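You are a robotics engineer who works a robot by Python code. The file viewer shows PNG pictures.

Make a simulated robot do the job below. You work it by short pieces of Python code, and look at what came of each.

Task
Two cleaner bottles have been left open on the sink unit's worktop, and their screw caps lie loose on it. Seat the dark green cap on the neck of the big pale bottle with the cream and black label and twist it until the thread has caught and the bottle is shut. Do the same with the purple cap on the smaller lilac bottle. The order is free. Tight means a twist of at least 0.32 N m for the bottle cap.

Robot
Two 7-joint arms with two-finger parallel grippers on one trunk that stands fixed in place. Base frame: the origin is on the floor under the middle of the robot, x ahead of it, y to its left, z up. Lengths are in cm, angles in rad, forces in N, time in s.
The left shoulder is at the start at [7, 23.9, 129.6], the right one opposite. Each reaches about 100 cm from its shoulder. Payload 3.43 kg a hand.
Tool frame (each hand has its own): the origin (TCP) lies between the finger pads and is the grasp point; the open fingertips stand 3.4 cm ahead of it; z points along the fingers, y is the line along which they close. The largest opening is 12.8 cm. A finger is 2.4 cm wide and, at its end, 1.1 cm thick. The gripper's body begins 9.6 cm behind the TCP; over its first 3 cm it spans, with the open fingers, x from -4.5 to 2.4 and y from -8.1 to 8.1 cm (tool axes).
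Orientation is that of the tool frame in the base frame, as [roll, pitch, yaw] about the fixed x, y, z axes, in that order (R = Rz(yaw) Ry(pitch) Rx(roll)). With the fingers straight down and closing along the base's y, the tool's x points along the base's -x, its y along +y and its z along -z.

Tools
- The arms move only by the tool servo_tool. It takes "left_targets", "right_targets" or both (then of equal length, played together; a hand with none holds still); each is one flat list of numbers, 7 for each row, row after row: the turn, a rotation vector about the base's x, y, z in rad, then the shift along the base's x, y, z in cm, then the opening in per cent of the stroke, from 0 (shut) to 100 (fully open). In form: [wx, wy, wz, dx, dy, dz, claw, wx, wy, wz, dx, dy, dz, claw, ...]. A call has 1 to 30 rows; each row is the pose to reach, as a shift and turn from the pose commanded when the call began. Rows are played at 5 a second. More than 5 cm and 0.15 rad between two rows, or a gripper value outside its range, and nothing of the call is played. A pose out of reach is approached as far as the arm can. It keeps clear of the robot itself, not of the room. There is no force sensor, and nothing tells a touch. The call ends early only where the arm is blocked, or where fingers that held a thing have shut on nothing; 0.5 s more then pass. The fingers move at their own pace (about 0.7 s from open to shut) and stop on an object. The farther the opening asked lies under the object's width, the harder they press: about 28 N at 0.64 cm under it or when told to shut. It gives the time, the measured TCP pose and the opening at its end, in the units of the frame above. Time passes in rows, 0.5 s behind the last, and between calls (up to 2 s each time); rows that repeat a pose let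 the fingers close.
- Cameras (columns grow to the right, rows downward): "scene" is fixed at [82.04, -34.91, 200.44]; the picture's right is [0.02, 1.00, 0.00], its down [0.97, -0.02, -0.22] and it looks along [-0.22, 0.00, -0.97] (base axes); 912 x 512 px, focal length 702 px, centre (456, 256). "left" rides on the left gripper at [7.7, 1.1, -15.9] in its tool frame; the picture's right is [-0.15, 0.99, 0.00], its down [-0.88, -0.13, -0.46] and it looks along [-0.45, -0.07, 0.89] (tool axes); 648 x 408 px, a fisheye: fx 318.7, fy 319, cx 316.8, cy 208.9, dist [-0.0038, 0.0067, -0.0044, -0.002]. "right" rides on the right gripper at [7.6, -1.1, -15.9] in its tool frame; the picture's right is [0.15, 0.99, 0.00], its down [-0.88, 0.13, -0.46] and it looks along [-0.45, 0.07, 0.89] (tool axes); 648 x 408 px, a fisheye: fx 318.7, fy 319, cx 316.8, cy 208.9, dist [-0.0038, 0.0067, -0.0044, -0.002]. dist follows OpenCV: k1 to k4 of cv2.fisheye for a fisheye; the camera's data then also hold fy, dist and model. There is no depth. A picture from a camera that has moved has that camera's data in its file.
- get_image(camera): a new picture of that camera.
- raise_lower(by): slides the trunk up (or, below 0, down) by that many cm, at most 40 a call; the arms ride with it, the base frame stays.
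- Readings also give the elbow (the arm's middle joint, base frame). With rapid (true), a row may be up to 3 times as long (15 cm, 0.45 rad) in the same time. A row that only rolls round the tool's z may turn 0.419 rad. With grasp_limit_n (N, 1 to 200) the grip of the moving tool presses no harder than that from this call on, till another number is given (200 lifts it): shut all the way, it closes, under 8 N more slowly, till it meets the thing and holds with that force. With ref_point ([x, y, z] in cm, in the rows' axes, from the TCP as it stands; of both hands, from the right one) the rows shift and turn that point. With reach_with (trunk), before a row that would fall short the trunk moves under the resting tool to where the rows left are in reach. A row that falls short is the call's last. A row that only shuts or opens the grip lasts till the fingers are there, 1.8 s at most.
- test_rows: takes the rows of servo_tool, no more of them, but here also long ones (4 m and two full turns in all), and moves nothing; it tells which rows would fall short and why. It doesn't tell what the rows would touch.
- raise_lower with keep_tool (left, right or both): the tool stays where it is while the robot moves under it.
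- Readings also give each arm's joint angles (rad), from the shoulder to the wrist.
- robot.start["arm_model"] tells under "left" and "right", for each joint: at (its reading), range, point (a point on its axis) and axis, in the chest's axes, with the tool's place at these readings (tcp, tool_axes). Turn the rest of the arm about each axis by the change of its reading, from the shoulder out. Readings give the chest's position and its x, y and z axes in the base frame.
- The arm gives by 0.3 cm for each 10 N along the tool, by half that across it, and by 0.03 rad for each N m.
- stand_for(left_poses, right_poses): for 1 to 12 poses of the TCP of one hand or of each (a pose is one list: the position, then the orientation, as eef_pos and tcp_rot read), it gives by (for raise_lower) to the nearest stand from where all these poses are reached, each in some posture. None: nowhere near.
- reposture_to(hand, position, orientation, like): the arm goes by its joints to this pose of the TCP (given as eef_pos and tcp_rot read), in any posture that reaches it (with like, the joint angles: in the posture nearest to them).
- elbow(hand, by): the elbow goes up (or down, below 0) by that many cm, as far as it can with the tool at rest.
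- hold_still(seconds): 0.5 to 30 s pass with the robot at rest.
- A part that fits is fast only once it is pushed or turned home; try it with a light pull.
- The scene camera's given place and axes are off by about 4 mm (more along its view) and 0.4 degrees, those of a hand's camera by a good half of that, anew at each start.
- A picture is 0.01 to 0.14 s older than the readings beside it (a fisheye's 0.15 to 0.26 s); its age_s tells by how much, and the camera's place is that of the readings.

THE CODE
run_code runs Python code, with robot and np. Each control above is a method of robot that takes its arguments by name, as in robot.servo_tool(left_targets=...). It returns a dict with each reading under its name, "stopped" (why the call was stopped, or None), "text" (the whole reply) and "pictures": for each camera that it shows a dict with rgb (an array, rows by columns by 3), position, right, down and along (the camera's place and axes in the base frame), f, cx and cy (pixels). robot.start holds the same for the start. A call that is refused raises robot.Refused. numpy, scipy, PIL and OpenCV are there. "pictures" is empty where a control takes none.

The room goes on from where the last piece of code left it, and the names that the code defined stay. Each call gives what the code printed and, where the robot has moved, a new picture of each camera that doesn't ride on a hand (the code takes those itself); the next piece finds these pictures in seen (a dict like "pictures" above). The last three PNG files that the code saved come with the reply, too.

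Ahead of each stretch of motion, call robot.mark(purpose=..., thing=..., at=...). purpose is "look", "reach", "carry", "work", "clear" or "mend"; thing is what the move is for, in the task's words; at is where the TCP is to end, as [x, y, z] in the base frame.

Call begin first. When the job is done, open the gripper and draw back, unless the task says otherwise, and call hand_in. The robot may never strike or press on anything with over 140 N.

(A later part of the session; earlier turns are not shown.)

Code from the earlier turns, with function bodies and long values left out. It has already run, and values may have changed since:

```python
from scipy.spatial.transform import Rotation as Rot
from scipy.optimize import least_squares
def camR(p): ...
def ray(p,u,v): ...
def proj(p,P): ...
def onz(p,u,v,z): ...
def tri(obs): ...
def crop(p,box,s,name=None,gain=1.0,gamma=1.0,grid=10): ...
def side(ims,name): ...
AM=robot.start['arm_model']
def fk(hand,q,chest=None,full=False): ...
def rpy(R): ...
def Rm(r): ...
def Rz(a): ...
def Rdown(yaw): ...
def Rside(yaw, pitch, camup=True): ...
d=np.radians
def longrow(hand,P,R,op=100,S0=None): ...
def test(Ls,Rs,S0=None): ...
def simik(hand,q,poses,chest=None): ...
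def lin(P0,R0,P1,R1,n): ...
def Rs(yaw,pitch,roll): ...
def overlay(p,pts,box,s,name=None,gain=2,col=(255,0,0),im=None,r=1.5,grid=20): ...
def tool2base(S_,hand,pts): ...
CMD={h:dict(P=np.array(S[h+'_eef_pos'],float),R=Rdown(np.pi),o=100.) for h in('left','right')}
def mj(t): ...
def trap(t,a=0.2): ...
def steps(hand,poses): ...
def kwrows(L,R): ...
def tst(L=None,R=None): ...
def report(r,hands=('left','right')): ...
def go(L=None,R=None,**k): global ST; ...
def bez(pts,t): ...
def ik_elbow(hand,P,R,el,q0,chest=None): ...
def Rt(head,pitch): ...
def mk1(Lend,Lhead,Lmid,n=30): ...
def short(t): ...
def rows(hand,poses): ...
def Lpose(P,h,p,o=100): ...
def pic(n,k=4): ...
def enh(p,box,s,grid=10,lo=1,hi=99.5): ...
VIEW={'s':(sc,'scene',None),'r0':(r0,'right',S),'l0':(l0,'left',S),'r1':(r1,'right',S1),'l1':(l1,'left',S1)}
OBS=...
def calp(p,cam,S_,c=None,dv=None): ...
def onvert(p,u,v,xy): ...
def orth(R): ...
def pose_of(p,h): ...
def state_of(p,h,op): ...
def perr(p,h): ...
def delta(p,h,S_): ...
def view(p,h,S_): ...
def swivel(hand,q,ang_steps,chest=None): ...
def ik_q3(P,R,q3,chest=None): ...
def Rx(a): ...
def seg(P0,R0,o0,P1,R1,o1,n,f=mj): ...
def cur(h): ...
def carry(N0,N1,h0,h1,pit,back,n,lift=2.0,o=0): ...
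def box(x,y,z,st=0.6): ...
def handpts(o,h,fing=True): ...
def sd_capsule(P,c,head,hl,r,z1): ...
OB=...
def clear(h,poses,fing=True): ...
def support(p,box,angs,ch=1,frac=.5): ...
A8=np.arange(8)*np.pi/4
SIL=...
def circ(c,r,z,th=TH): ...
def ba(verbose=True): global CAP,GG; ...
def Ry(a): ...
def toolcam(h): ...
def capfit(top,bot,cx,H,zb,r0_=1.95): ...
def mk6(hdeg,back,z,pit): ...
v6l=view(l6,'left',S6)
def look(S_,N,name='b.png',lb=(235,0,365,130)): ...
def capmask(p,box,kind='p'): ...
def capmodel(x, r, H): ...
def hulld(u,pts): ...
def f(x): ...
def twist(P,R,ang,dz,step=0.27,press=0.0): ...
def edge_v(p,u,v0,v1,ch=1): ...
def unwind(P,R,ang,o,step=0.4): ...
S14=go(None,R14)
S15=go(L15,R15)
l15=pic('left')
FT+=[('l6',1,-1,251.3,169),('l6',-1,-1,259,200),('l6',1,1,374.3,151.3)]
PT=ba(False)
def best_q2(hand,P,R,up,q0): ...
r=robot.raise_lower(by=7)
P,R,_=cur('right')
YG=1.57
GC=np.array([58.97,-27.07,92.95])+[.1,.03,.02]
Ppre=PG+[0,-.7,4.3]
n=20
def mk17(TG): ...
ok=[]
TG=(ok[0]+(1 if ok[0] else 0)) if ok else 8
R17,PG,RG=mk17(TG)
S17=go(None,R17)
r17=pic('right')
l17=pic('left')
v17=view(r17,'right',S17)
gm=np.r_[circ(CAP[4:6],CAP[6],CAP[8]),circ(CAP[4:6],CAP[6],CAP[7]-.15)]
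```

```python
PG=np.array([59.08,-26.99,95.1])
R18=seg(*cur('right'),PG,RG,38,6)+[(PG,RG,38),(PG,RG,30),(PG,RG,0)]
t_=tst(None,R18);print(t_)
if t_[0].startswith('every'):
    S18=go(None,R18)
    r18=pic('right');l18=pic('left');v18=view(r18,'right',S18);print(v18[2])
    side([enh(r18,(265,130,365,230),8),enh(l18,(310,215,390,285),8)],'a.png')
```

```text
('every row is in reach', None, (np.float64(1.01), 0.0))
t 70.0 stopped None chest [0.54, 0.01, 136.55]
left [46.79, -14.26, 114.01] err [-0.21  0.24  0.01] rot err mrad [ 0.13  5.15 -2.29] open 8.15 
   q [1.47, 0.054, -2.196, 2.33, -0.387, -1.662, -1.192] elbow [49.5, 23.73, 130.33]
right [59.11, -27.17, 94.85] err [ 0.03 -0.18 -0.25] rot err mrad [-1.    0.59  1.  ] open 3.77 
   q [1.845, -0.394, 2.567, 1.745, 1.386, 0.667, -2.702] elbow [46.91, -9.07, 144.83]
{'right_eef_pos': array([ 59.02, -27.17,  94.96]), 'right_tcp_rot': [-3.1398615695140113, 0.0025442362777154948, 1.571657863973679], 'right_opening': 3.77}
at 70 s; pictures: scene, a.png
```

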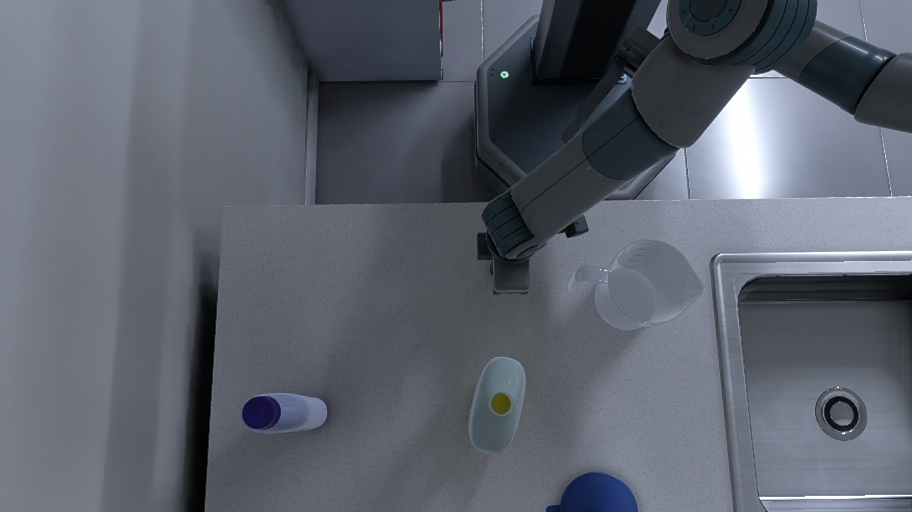

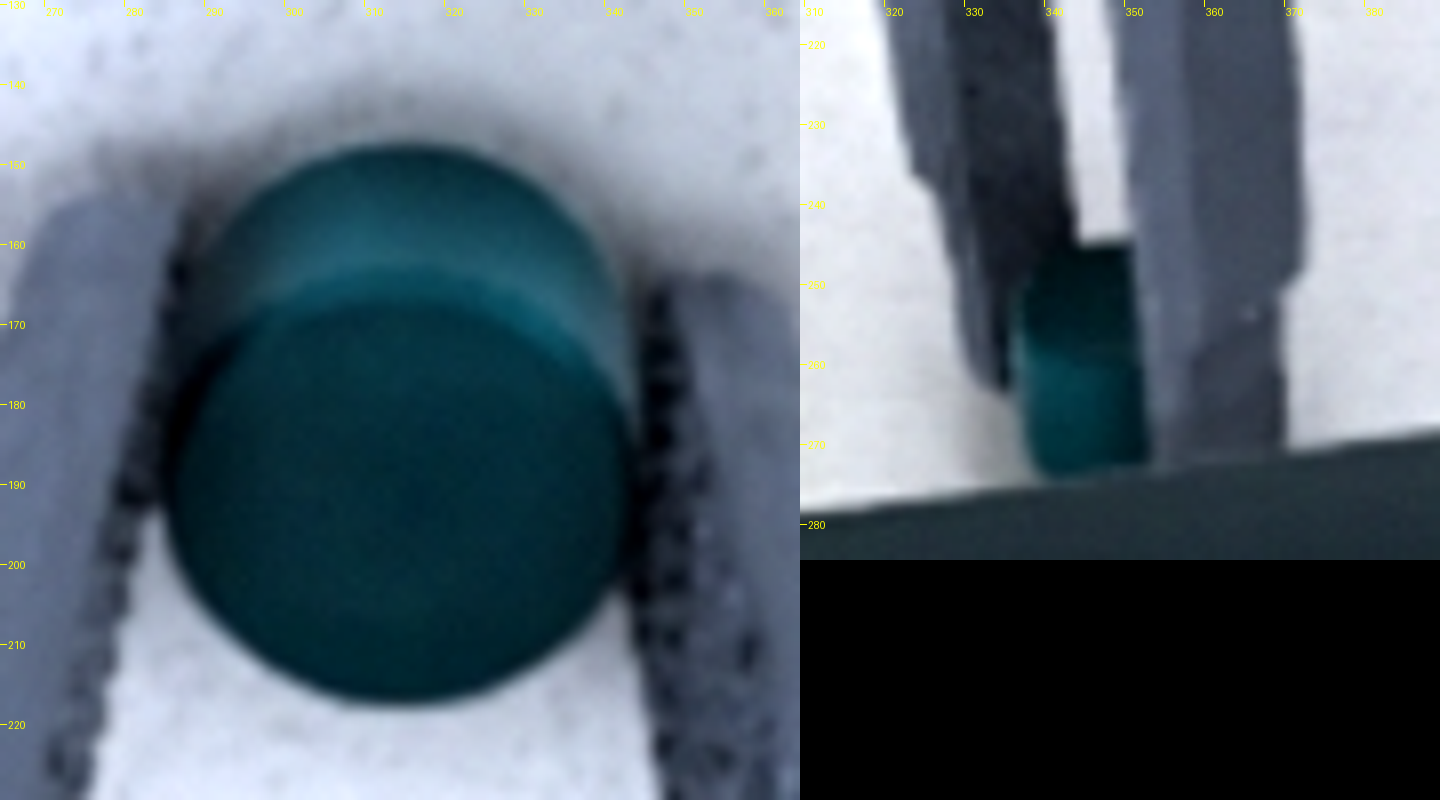

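```python
print('cap in tool',capfit(147.1,217.8,314.6,3.25,4.11,1.8))
OB.pop('green',None)
NB=PT['nb']; PR,RR,_=cur('right');PL,RL0,_=cur('left')
YB=1.8; Ph=np.array([NB[0]+.1,NB[1]+.05,127.5])
hd=-11.5;u=np.array([np.cos(d(hd)),np.sin(d(hd)),0]); Lg=np.r_[NB[:2],110.6]-u*1.2+[.1,-.05,0]
n=24;L19=[];R19=[]
for t in np.linspace(0,1,n+1)[1:]:
    s=float(trap(t/.92,.25)); R19.append((bez([PR,PR+[1.5,-4.5,20],[63,-33,134],Ph],s),Rdown(YG+(YB-YG)*s),0))
    s=float(mj((t-.27)/.73)); L19.append((bez([PL,[54,-24,113.5],Lg-u*14+[0,0,1],Lg],s),Rt(d(-40+(hd+40)*mj(s*1.6)),d(6-2*s)),float(64+16*mj(s*2))))
print(tst(L19,R19),clear('left',L19),clear('right',R19))
print([p[0] for p in R19[12:]])
```

```text
cap in tool [-0.07 -0.01  1.79]
('every row is in reach', (np.float64(3.09), 0.096), (np.float64(3.43), 0.014)) {'jug': (5.0, 21), 'big': (1.8, 19)} {'big': (4.8, 23), 'jug': (6.3, 0)}
[array([ 66.25, -31.44, 125.19]), array([ 67.81, -31.4 , 126.71]), array([ 69.61, -31.26, 127.83]), array([ 71.65, -31.03, 128.54]), array([ 73.91, -30.7 , 128.8 ]), array([ 76.04, -30.35, 128.66]), array([ 77.84, -30.02, 128.31]), array([ 79.22, -29.76, 127.92]), array([ 80.11, -29.59, 127.62]), array([ 80.44, -29.52, 127.5 ]), array([ 80.44, -29.52, 127.5 ]), array([ 80.44, -29.52, 127.5 ])]
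at 70 s; pictures: scene
```

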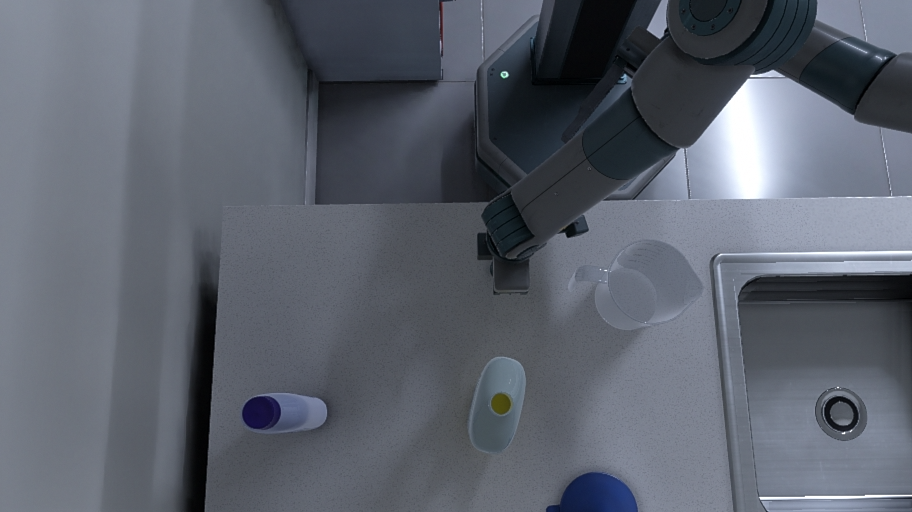

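```python
robot.mark(purpose='carry',thing='dark green cap',at=[float(NB[0]),float(NB[1]),120.6])
S19=go(L19,R19)
r19=pic('right');l19=pic('left')
vl=view(l19,'left',S19);vr=view(r19,'right',S19);print(vl[2],vr[2])
im=overlay(calp(*vl),circ(NB,1.33,NB[2]),(200,0,440,290),3,gain=1.5,r=1)
overlay(calp(*vl),tool2base(vl[2],'left',[[x,0,1.2-x*.07] for x in np.arange(-12,9,.5)]),(200,0,440,290),3,im=im,col=(0,255,0),r=1)
side([im,overlay(calp(*vr),circ(NB,1.33,NB[2]),(220,80,400,230),5,gain=1.3,r=1)],'a.png')
side([enh(l19,(250,25,335,110),9),enh(r19,(288,112,344,162),14)],'b.png')
```

```text
t 76.1 stopped None chest [0.7, -0.15, 136.58]
left [79.08, -29.22, 110.66] err [-0.18  0.16  0.06] rot err mrad [-2.36  6.5   1.25] open 10.33 
   q [1.299, -0.393, -1.963, 0.846, -0.124, -1.1, -1.176] elbow [43.8, 4.73, 125.07]
right [80.4, -29.79, 127.33] err [-0.04 -0.27 -0.17] rot err mrad [-3.73  2.82 -4.01] open 3.77 
   q [1.951, -0.164, 2.222, 0.681, 0.887, 1.529, -2.173] elbow [47.26, -19.58, 150.73]
{'left_eef_pos': array([ 79.13, -29.22, 110.66]), 'left_tcp_rot': [3.0999512972506937, -1.4946182915377375, -0.15816402179027245], 'left_opening': 10.33} {'right_eef_pos': array([ 80.31, -29.78, 127.45]), 'right_tcp_rot': [-3.138108704269782, 0.002720853079522856, 1.7966656589071925], 'right_opening': 3.77}
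at 76 s; pictures: scene, a.png, b.png
```

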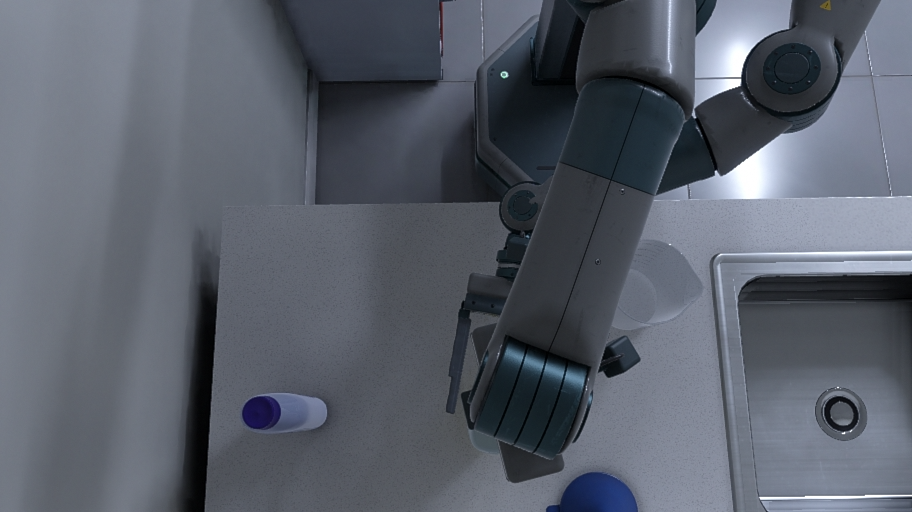

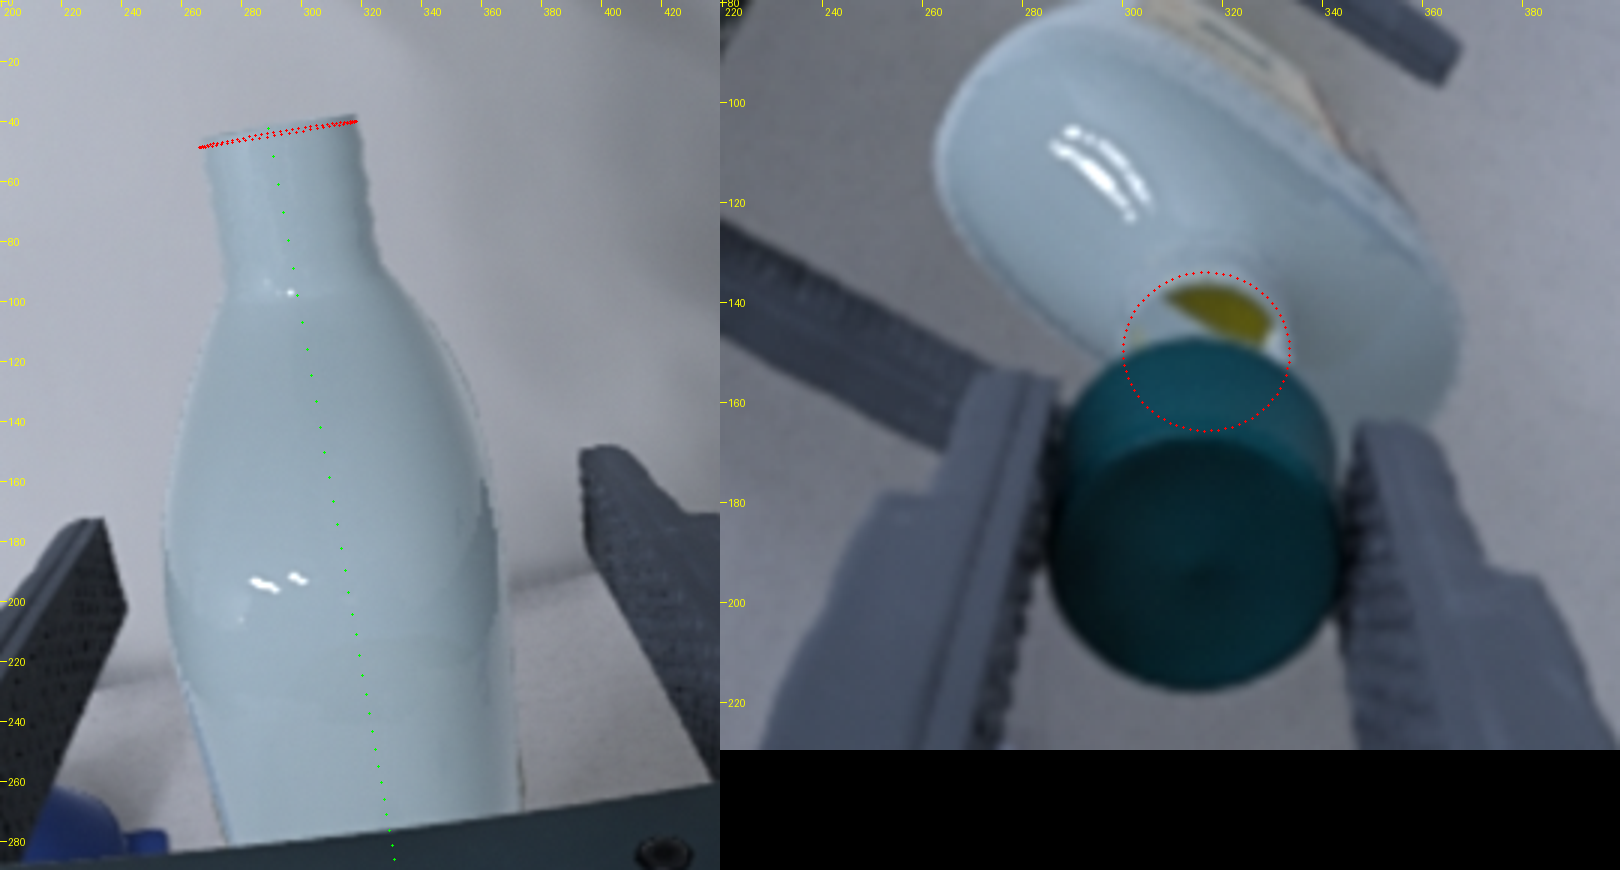

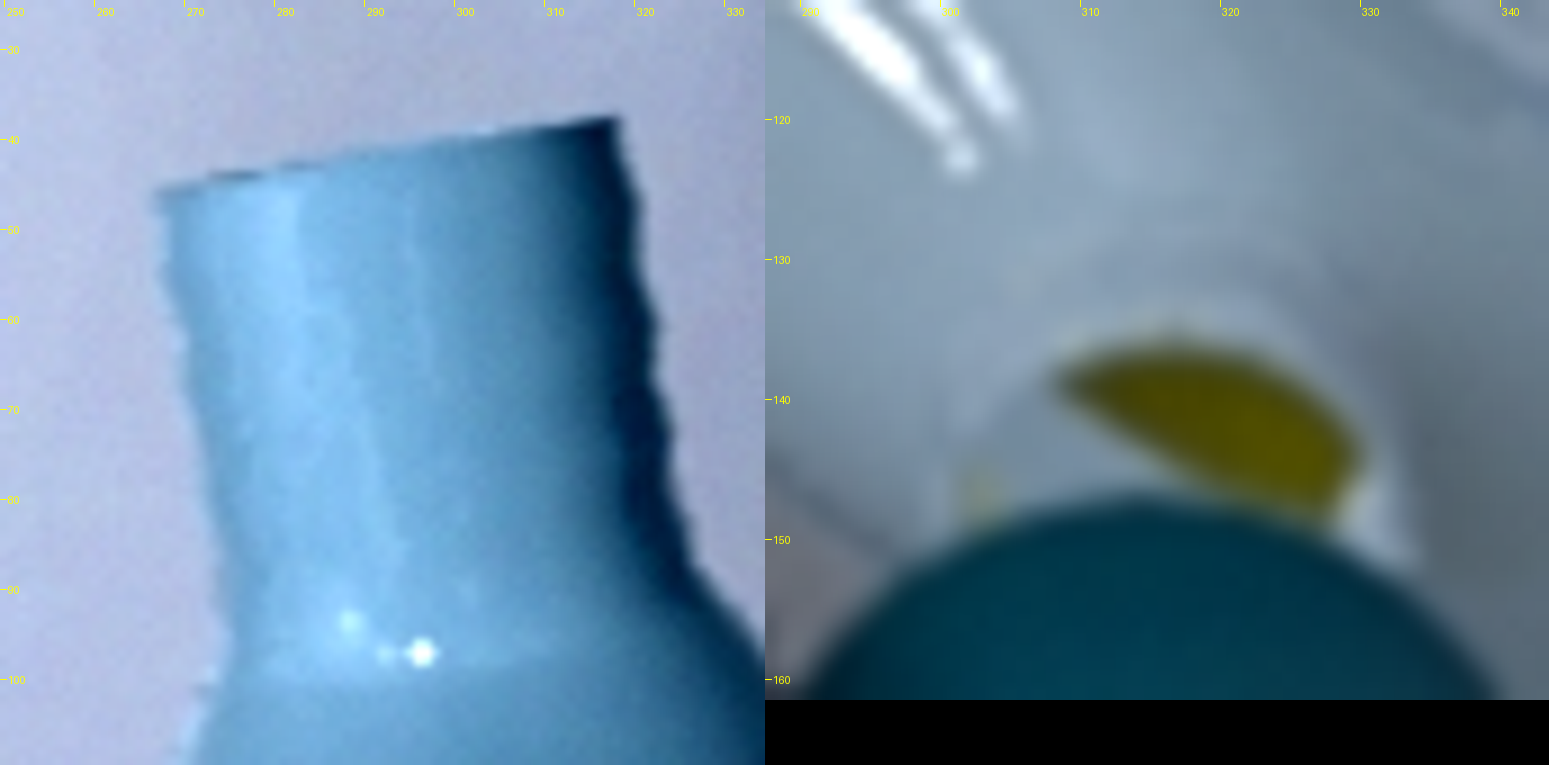

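```python
PL,RL,_=cur('left');PL2=PL+[-.04,-.17,0]
L20=[(PL2,RL,o) for o in (66,57,52,47,0)]
t_=tst(L20,None);print(t_)
robot.mark(purpose='reach',thing='big pale bottle',at=PL2.tolist())
S20=go(L20,None)
r20=pic('right',8);l20=pic('left')
vl=view(l20,'left',S20);vr=view(r20,'right',S20);print(vl[2],vr[2])
side([enh(l20,(250,25,335,110),9),enh(r20,(292,122,342,158),16,lo=30)],'b.png')
```

```text
('every row is in reach', (np.float64(0.17), 0.0), None)
t 77.8 stopped None chest [0.7, -0.18, 136.58]
left [79.03, -29.36, 110.67] err [-0.19  0.19  0.07] rot err mrad [0.38 0.93 0.3 ] open 5.99 
   q [1.297, -0.396, -1.965, 0.841, -0.131, -1.1, -1.176] elbow [43.42, 4.82, 125.17]
right [80.27, -29.76, 127.35] err [-0.17 -0.24 -0.15] rot err mrad [-1.78  3.28 -4.  ] open 3.77 
   q [1.951, -0.164, 2.222, 0.679, 0.887, 1.531, -2.173] elbow [47.26, -19.58, 150.73]
{'left_eef_pos': array([ 79.06, -29.39, 110.68]), 'left_tcp_rot': [-3.123246724306788, -1.500785859177358, -0.21875063112114268], 'left_opening': 5.99} {'right_eef_pos': array([ 80.31, -29.75, 127.46]), 'right_tcp_rot': [-3.1375291945740393, 0.0018466933945224806, 1.7969776921544705], 'right_opening': 3.77}
at 78 s; pictures: scene, b.png
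```

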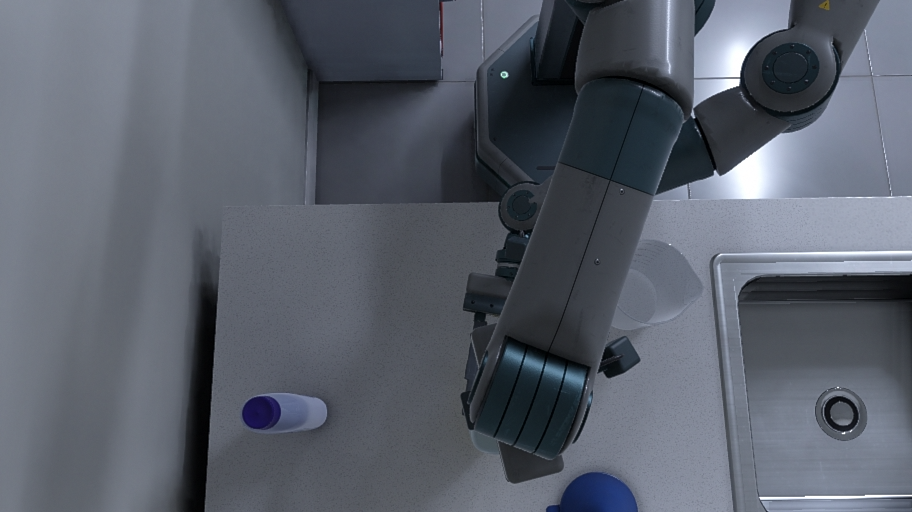

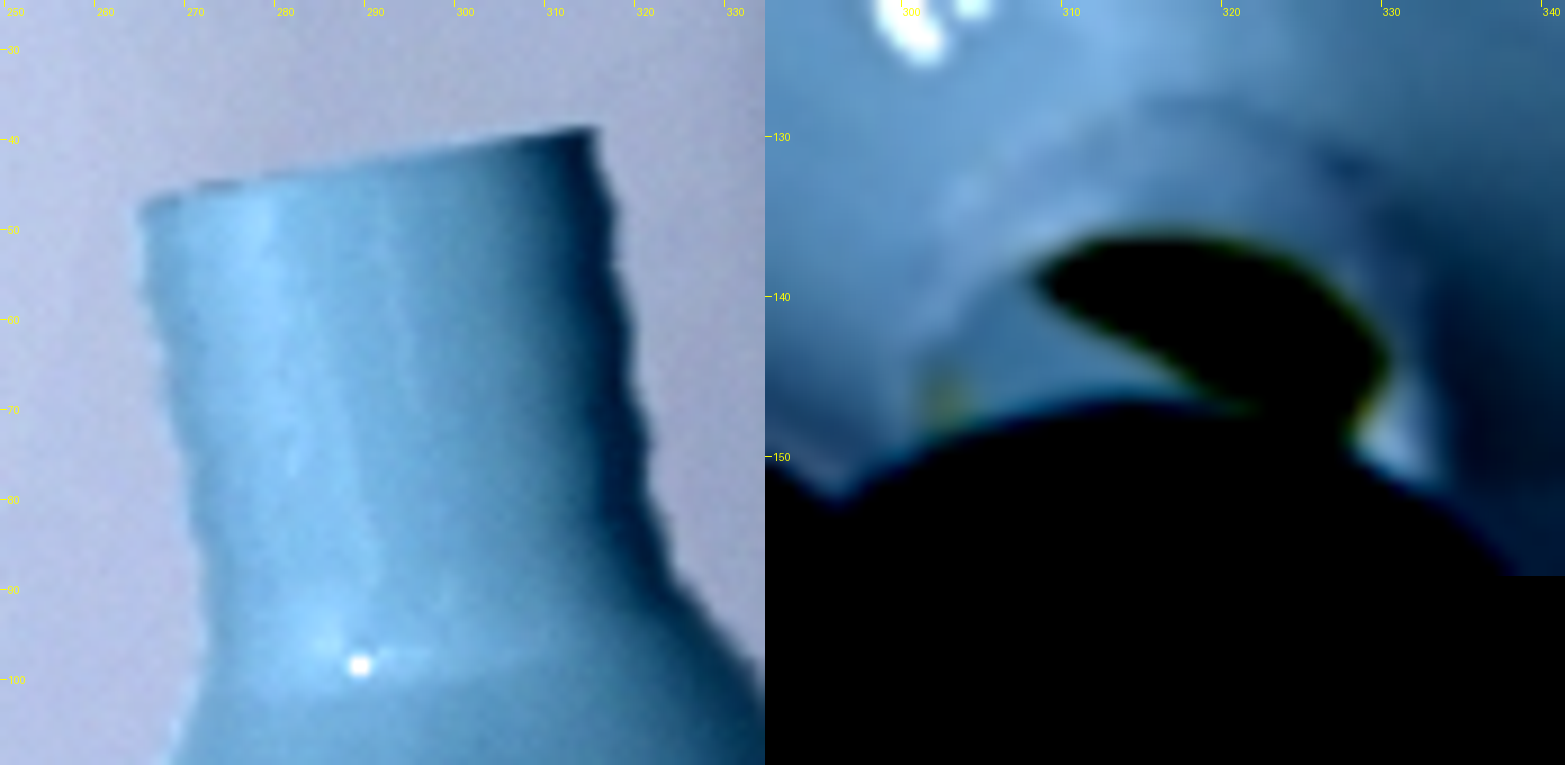

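```python
cr=calp(*vr);cl=calp(*vl)
rim=np.array([onz(cr,a,b,119.1)[:2] for a,b in((301.2,147.5),(303.5,141.8),(308,138),(312,136.2),(316.3,135.7),(322,136.7),(326.3,139.2),(330,143.7))])
s=least_squares(lambda x:np.linalg.norm(rim-x[:2],axis=1)-x[2],[80.3,-29.6,1.2]);print(s.x,s.fun)
uv=proj(cr,[[s.x[0],s.x[1],119.1]])[0]
NB2,e=tri([(cr,*uv),(cl,290.3,42.9)]);print(NB2,e)
GT=np.array([-0.07,0,4.11])
cb=tool2base(vr[2],'right',[GT])[0];print('cap bottom',cb)
tgt=(NB2[:2]+s.x[:2])/2
PR,RR,_=cur('right');P21=PR+np.r_[tgt-cb[:2],119.1+.55-cb[2]];print(P21-PR)
robot.mark(purpose='carry',thing='dark green cap',at=[float(P21[0]),float(P21[1]),120.7])
S21=go(None,seg(PR,RR,0,P21,RR,0,5))
r21=pic('right',6);l21=pic('left')
vl21=view(l21,'left',S21);vr21=view(r21,'right',S21);print(vr21[2],tool2base(vr21[2],'right',[GT])[0])
side([crop(l21,(235,0,355,110),8,gain=1.6),overlay(calp(*vr21),circ(tgt,1.4,116.3),(255,70,380,225),6,gain=1.5,r=1)],'b.png')
```

```text
[ 80.29 -29.56   1.23] [-0.01  0.01 -0.01  0.   -0.    0.    0.    0.  ]
[ 80.29 -29.63 119.06] [0.06, 0.06]
cap bottom [ 80.31 -29.83 123.36]
[-0.02  0.24 -3.71]
t 79.3 stopped None chest [0.7, -0.18, 136.58]
left [79.02, -29.34, 110.67] err [-0.2   0.21  0.07] rot err mrad [-0.18  0.02 -0.87] open 5.98 
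   q [1.297, -0.394, -1.965, 0.843, -0.131, -1.1, -1.176] elbow [43.72, 4.7, 124.9]
right [80.27, -29.52, 123.59] err [-0.14 -0.24 -0.2 ] rot err mrad [-1.78  3.28 -4.  ] open 3.77 
   q [1.92, -0.188, 2.229, 0.745, 0.904, 1.461, -2.199] elbow [47.58, -18.4, 149.23]
{'right_eef_pos': array([ 80.28, -29.52, 123.71]), 'right_tcp_rot': [-3.1376479654587164, 0.001381836916675816, 1.7969693318200197], 'right_opening': 3.77} [ 80.28 -29.6  119.6 ]
at 79 s; pictures: scene, b.png
```

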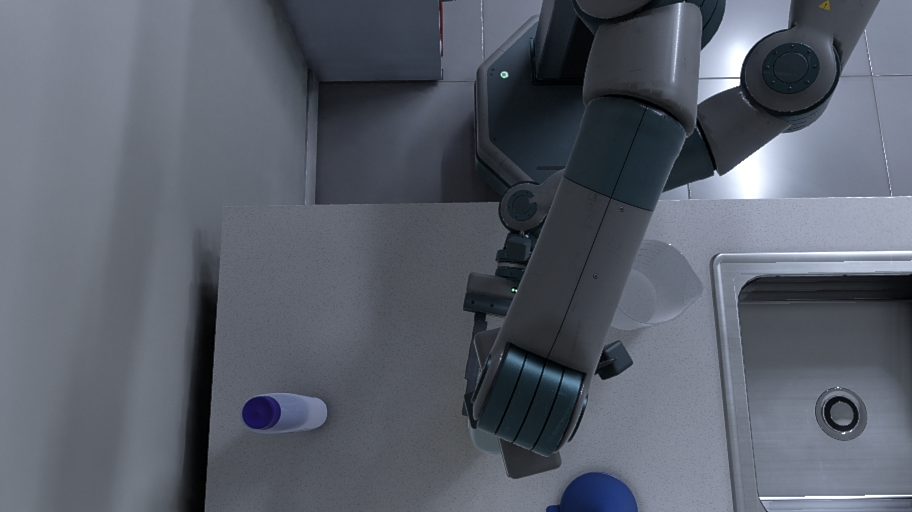

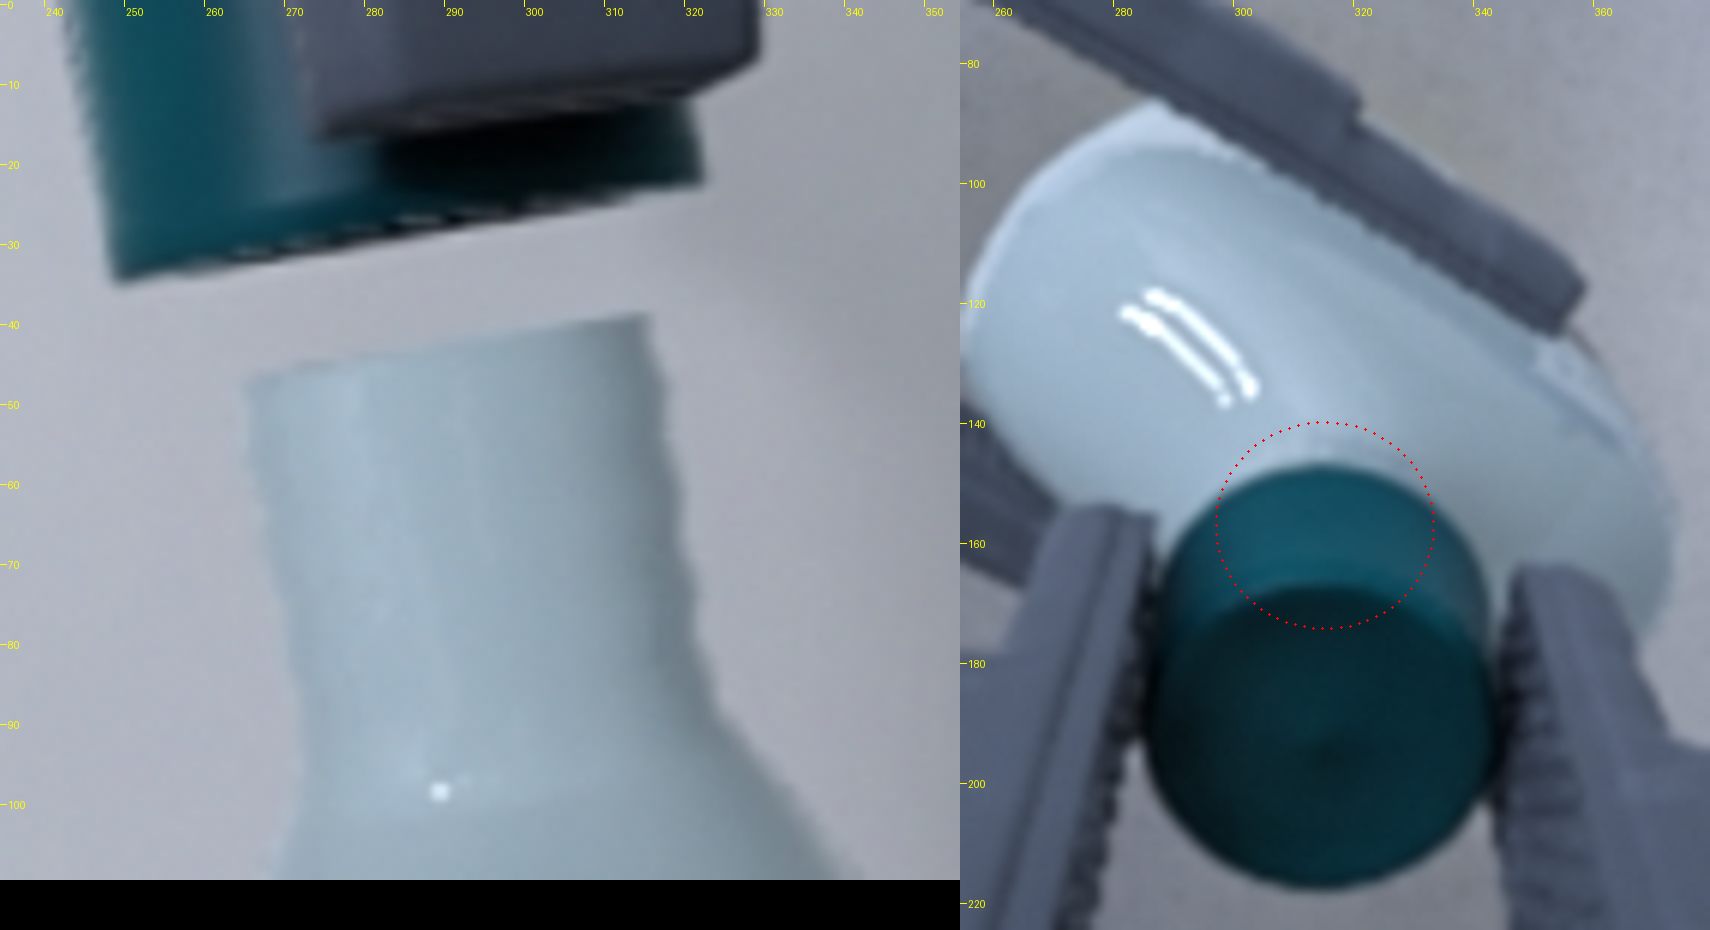

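```python
PR,RR,_=cur('right');P22=PR+[.03,-.13,0]
R22=[(P22-[0,0,z],RR,0) for z in (.1,.3,.6,.95,1.5,2.1,2.6,3.0,3.25)]
S22=go(None,R22)
def lookg(S_):
    r=pic('right');l=pic('left')
    vl=view(l,'left',S_);vr=view(r,'right',S_);print('R est',vr[2]['right_eef_pos'],'cmd',CMD['right']['P'],'lag mrad',1000*Rot.from_matrix(Rm(vr[2]['right_tcp_rot'])@CMD['right']['R'].T).as_rotvec(),'L',vl[2]['left_eef_pos'],1000*Rot.from_matrix(Rm(vl[2]['left_tcp_rot'])@CMD['left']['R'].T).as_rotvec())
    side([crop(l,(235,0,365,130),7,gain=1.6),crop(r,(255,90,380,245),6,gain=1.7)],'b.png'); return l,r
l22,r22=lookg(S22)
```

```text
t 81.3 stopped None chest [0.69, -0.17, 136.58]
left [78.99, -29.34, 110.67] err [-0.23  0.21  0.07] rot err mrad [-0.3 -2.   1.3] open 5.99 
   q [1.297, -0.394, -1.965, 0.843, -0.131, -1.101, -1.176] elbow [43.72, 4.7, 124.9]
right [80.36, -29.56, 120.63] err [-0.08 -0.15  0.09] rot err mrad [-4.18  4.77 -4.01] open 3.77 
   q [1.887, -0.199, 2.232, 0.775, 0.92, 1.41, -2.215] elbow [48.04, -18.19, 148.1]
R est [ 80.34 -29.54 120.69] cmd [ 80.44 -29.41 120.54] lag mrad [-4.23  4.38 -2.99] L [ 79.03 -29.36 110.7 ] [ 0.84 -1.73  0.87]
at 81 s; pictures: scene, b.png
```

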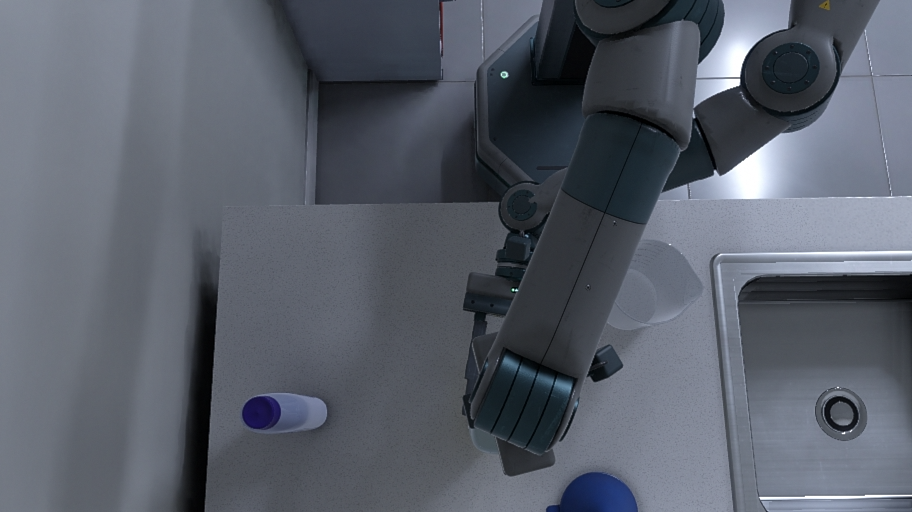

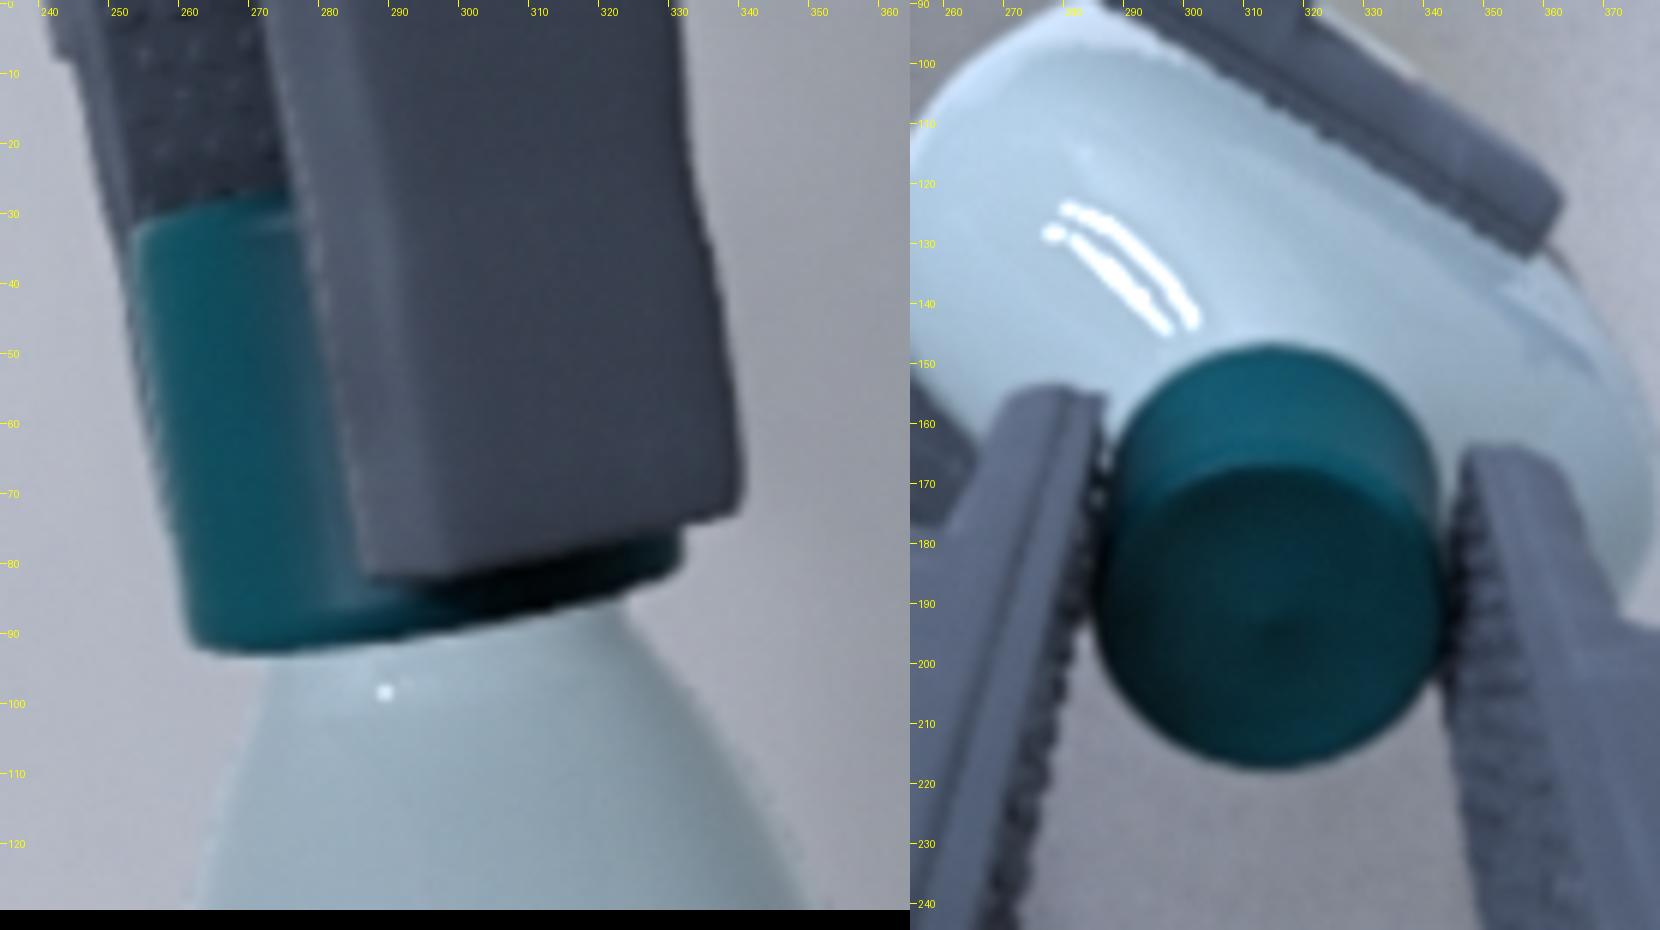

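```python
P,R,_=cur('right'); off=np.array([-0.06,0,0]); AX=P+R@off
R23=[(p-r_@off,r_,0) for p,r_,o in twist(AX,R,5.15,0.22)]
t_=tst(None,R23);print(t_,len(R23))
robot.mark(purpose='work',thing='dark green cap',at=R23[-1][0].tolist())
if t_[0].startswith('every'):
    S23=go(None,R23)
    l23,r23=lookg(S23)
    print([(edge_v(p,280,86,105,0),edge_v(p,300,86,105,0)) for p in(l22,l23)])
```

```text
('every row is in reach', None, (np.float64(0.02), 0.263)) 23
t 86.3 stopped None chest [0.65, -0.14, 136.57]
left [79.02, -29.34, 110.67] err [-0.2   0.21  0.07] rot err mrad [ 1.65 -1.4   0.24] open 5.98 
   q [1.297, -0.396, -1.967, 0.841, -0.131, -1.1, -1.178] elbow [43.44, 4.49, 125.05]
right [80.33, -29.54, 120.31] err [-0.07 -0.08 -0.01] rot err mrad [-4.75 -5.13  0.8 ] open 3.77 
   q [1.759, -0.267, 1.815, 0.798, 1.306, 1.552, 2.841] elbow [48.47, -15.52, 143.62]
R est [ 80.23 -29.58 120.43] cmd [ 80.4  -29.46 120.32] lag mrad [-5.11 -5.03 -0.1 ] L [ 79.03 -29.32 110.67] [ 3.15 -1.67 -0.57]
[(92.42, 89.68), (99.95, 97.39)]
at 86 s; pictures: scene, b.png
```

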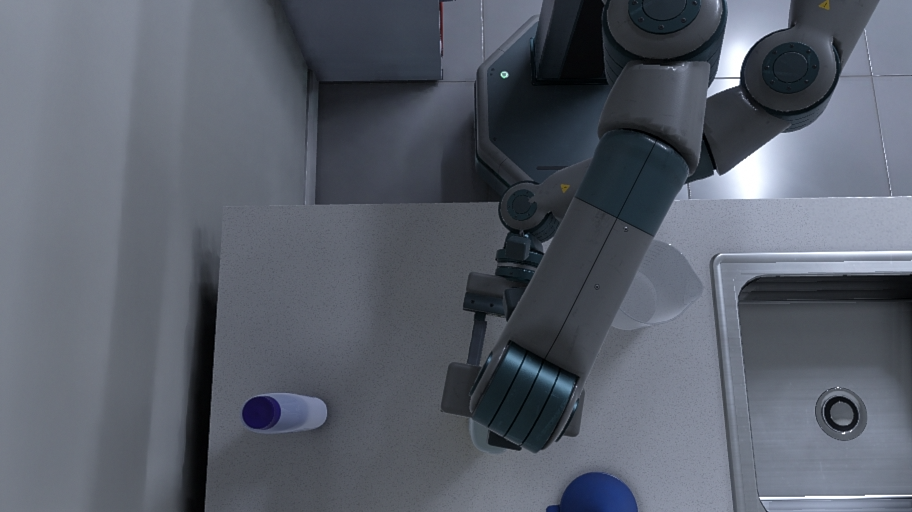

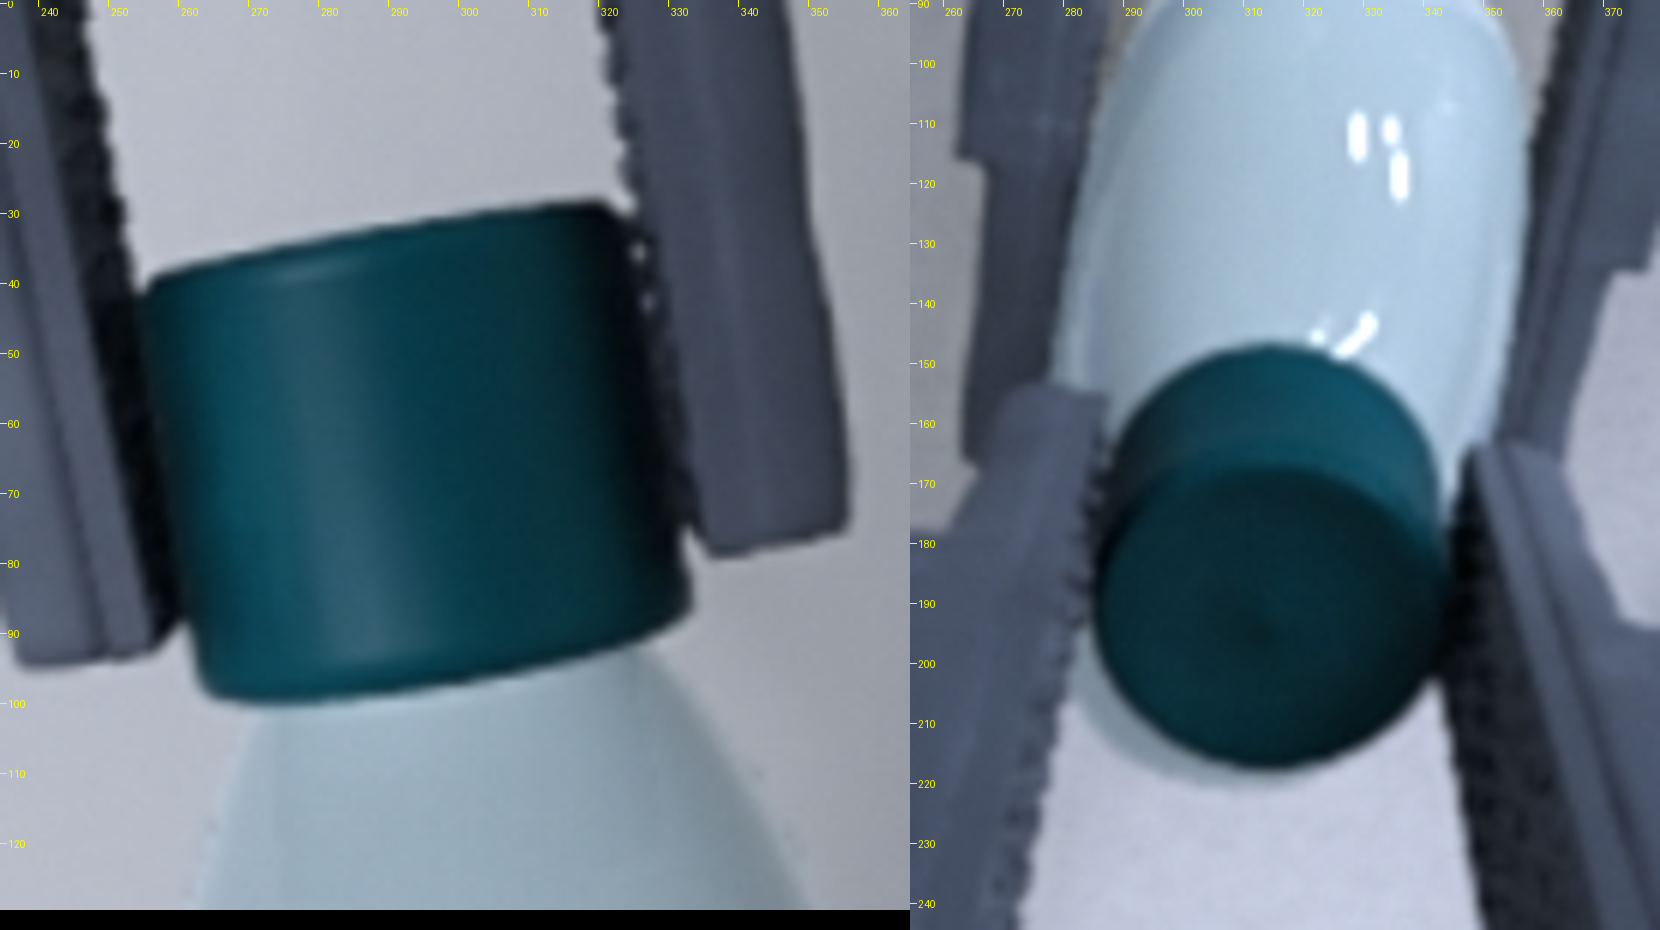

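```python
P,R,_=cur('right')
Pn=np.array([AX[0],AX[1],120.4])
U=[(P,R,38)]+unwind(Pn,R,4.3,38); Rn=U[-1][1]
R24=U+[(Pn,Rn,38),(Pn,Rn,0)]+twist(Pn,Rn,2.3,0.15)
t_=tst(None,R24);print(t_,len(R24))
S24=go(None,R24)
l24,r24=lookg(S24)
print([(edge_v(p,280,86,108,0),edge_v(p,300,86,108,0),edge_v(p,315,82,108,0)) for p in(l22,l23,l24)])
```

```text
('every row is in reach', None, (np.float64(0.1), 0.398)) 26
t 92.5 stopped None chest [0.69, -0.13, 136.55]
left [79.07, -29.36, 110.66] err [-0.15  0.19  0.06] rot err mrad [ 1.33 -0.3  -3.74] open 5.99 
   q [1.299, -0.396, -1.965, 0.843, -0.129, -1.096, -1.178] elbow [43.44, 4.49, 125.05]
right [80.33, -29.62, 120.11] err [-0.13 -0.15 -0.14] rot err mrad [ 6.43 -1.19  6.99] open 3.53 
   q [1.796, -0.248, 1.93, 0.791, 1.211, 1.51, 0.852] elbow [48.48, -16.21, 144.85]
R est [ 80.35 -29.62 120.18] cmd [ 80.46 -29.47 120.25] lag mrad [ 8.13 -1.38  6.46] L [ 79.14 -29.42 110.67] [ 2.01 -0.44 -3.33]
[(92.42, 89.68, 86.59), (99.95, 97.39, 94.31), (101.93, 99.35, 96.35)]
at 93 s; pictures: scene, b.png
```

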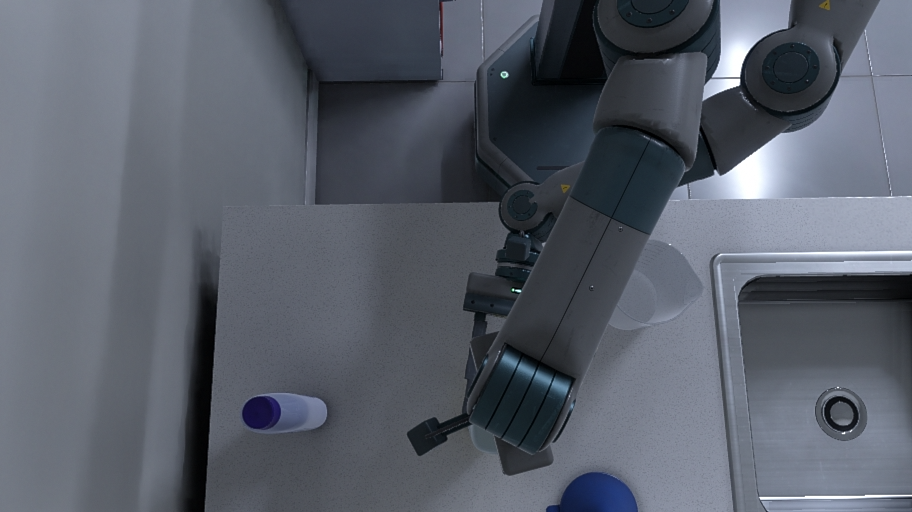

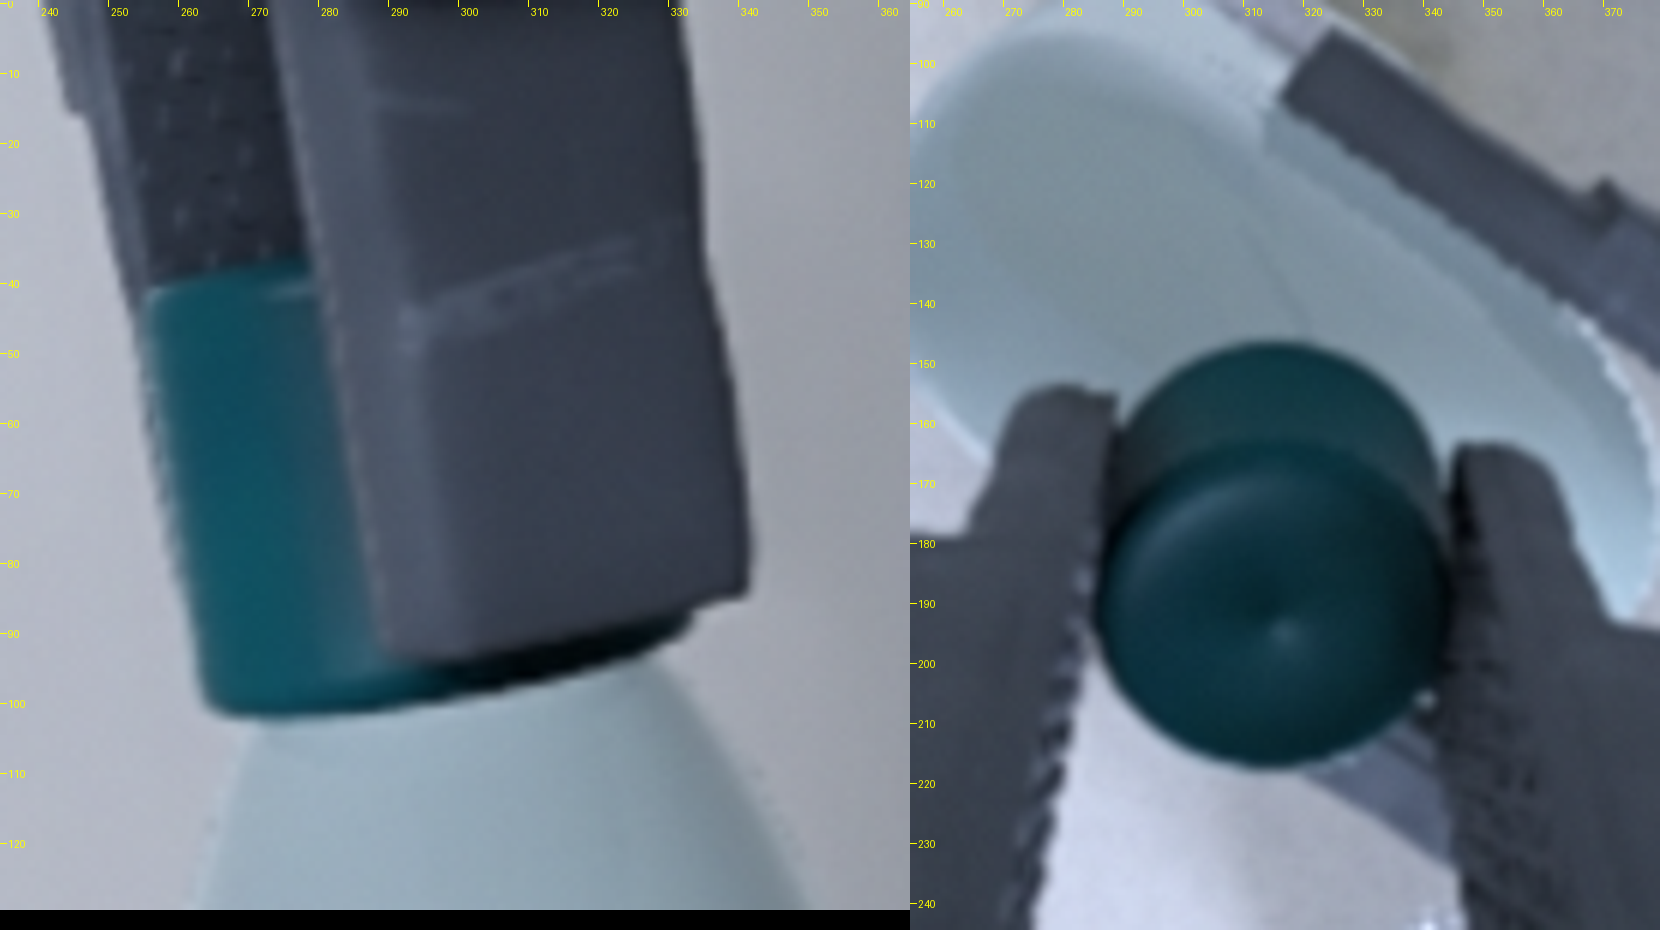

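```python
P,R,_=cur('right')
S25=go(None,[(P-[0,0,a*.06],R@Rz(a),0) for a in (.1,.28,.46,.6,.68)])
l25,r25=lookg(S25)
print([(edge_v(p,280,86,108,0),edge_v(p,300,86,108,0),edge_v(p,315,82,108,0)) for p in(l23,l24,l25)])
```

```text
t 94.0 stopped None chest [0.68, -0.13, 136.55]
left [78.97, -29.34, 110.59] err [-0.25  0.21 -0.01] rot err mrad [  1.94  -0.47 -25.76] open 5.98 
   q [1.304, -0.384, -1.969, 0.86, -0.138, -1.08, -1.171] elbow [43.9, 5.0, 125.15]
right [80.37, -29.63, 120.1] err [-0.09 -0.16 -0.11] rot err mrad [ 5.66 -6.7  23.99] open 3.71 
   q [1.777, -0.253, 1.876, 0.789, 1.262, 1.531, 1.504] elbow [48.56, -16.09, 144.49]
R est [ 80.41 -29.69 120.23] cmd [ 80.46 -29.47 120.21] lag mrad [ 6.36 -6.26 24.31] L [ 79.04 -29.37 110.64] [  2.19  -0.56 -26.02]
[(99.95, 97.39, 94.31), (101.93, 99.35, 96.35), (102.45, 99.92, 96.97)]
at 94 s; pictures: scene, b.png
```

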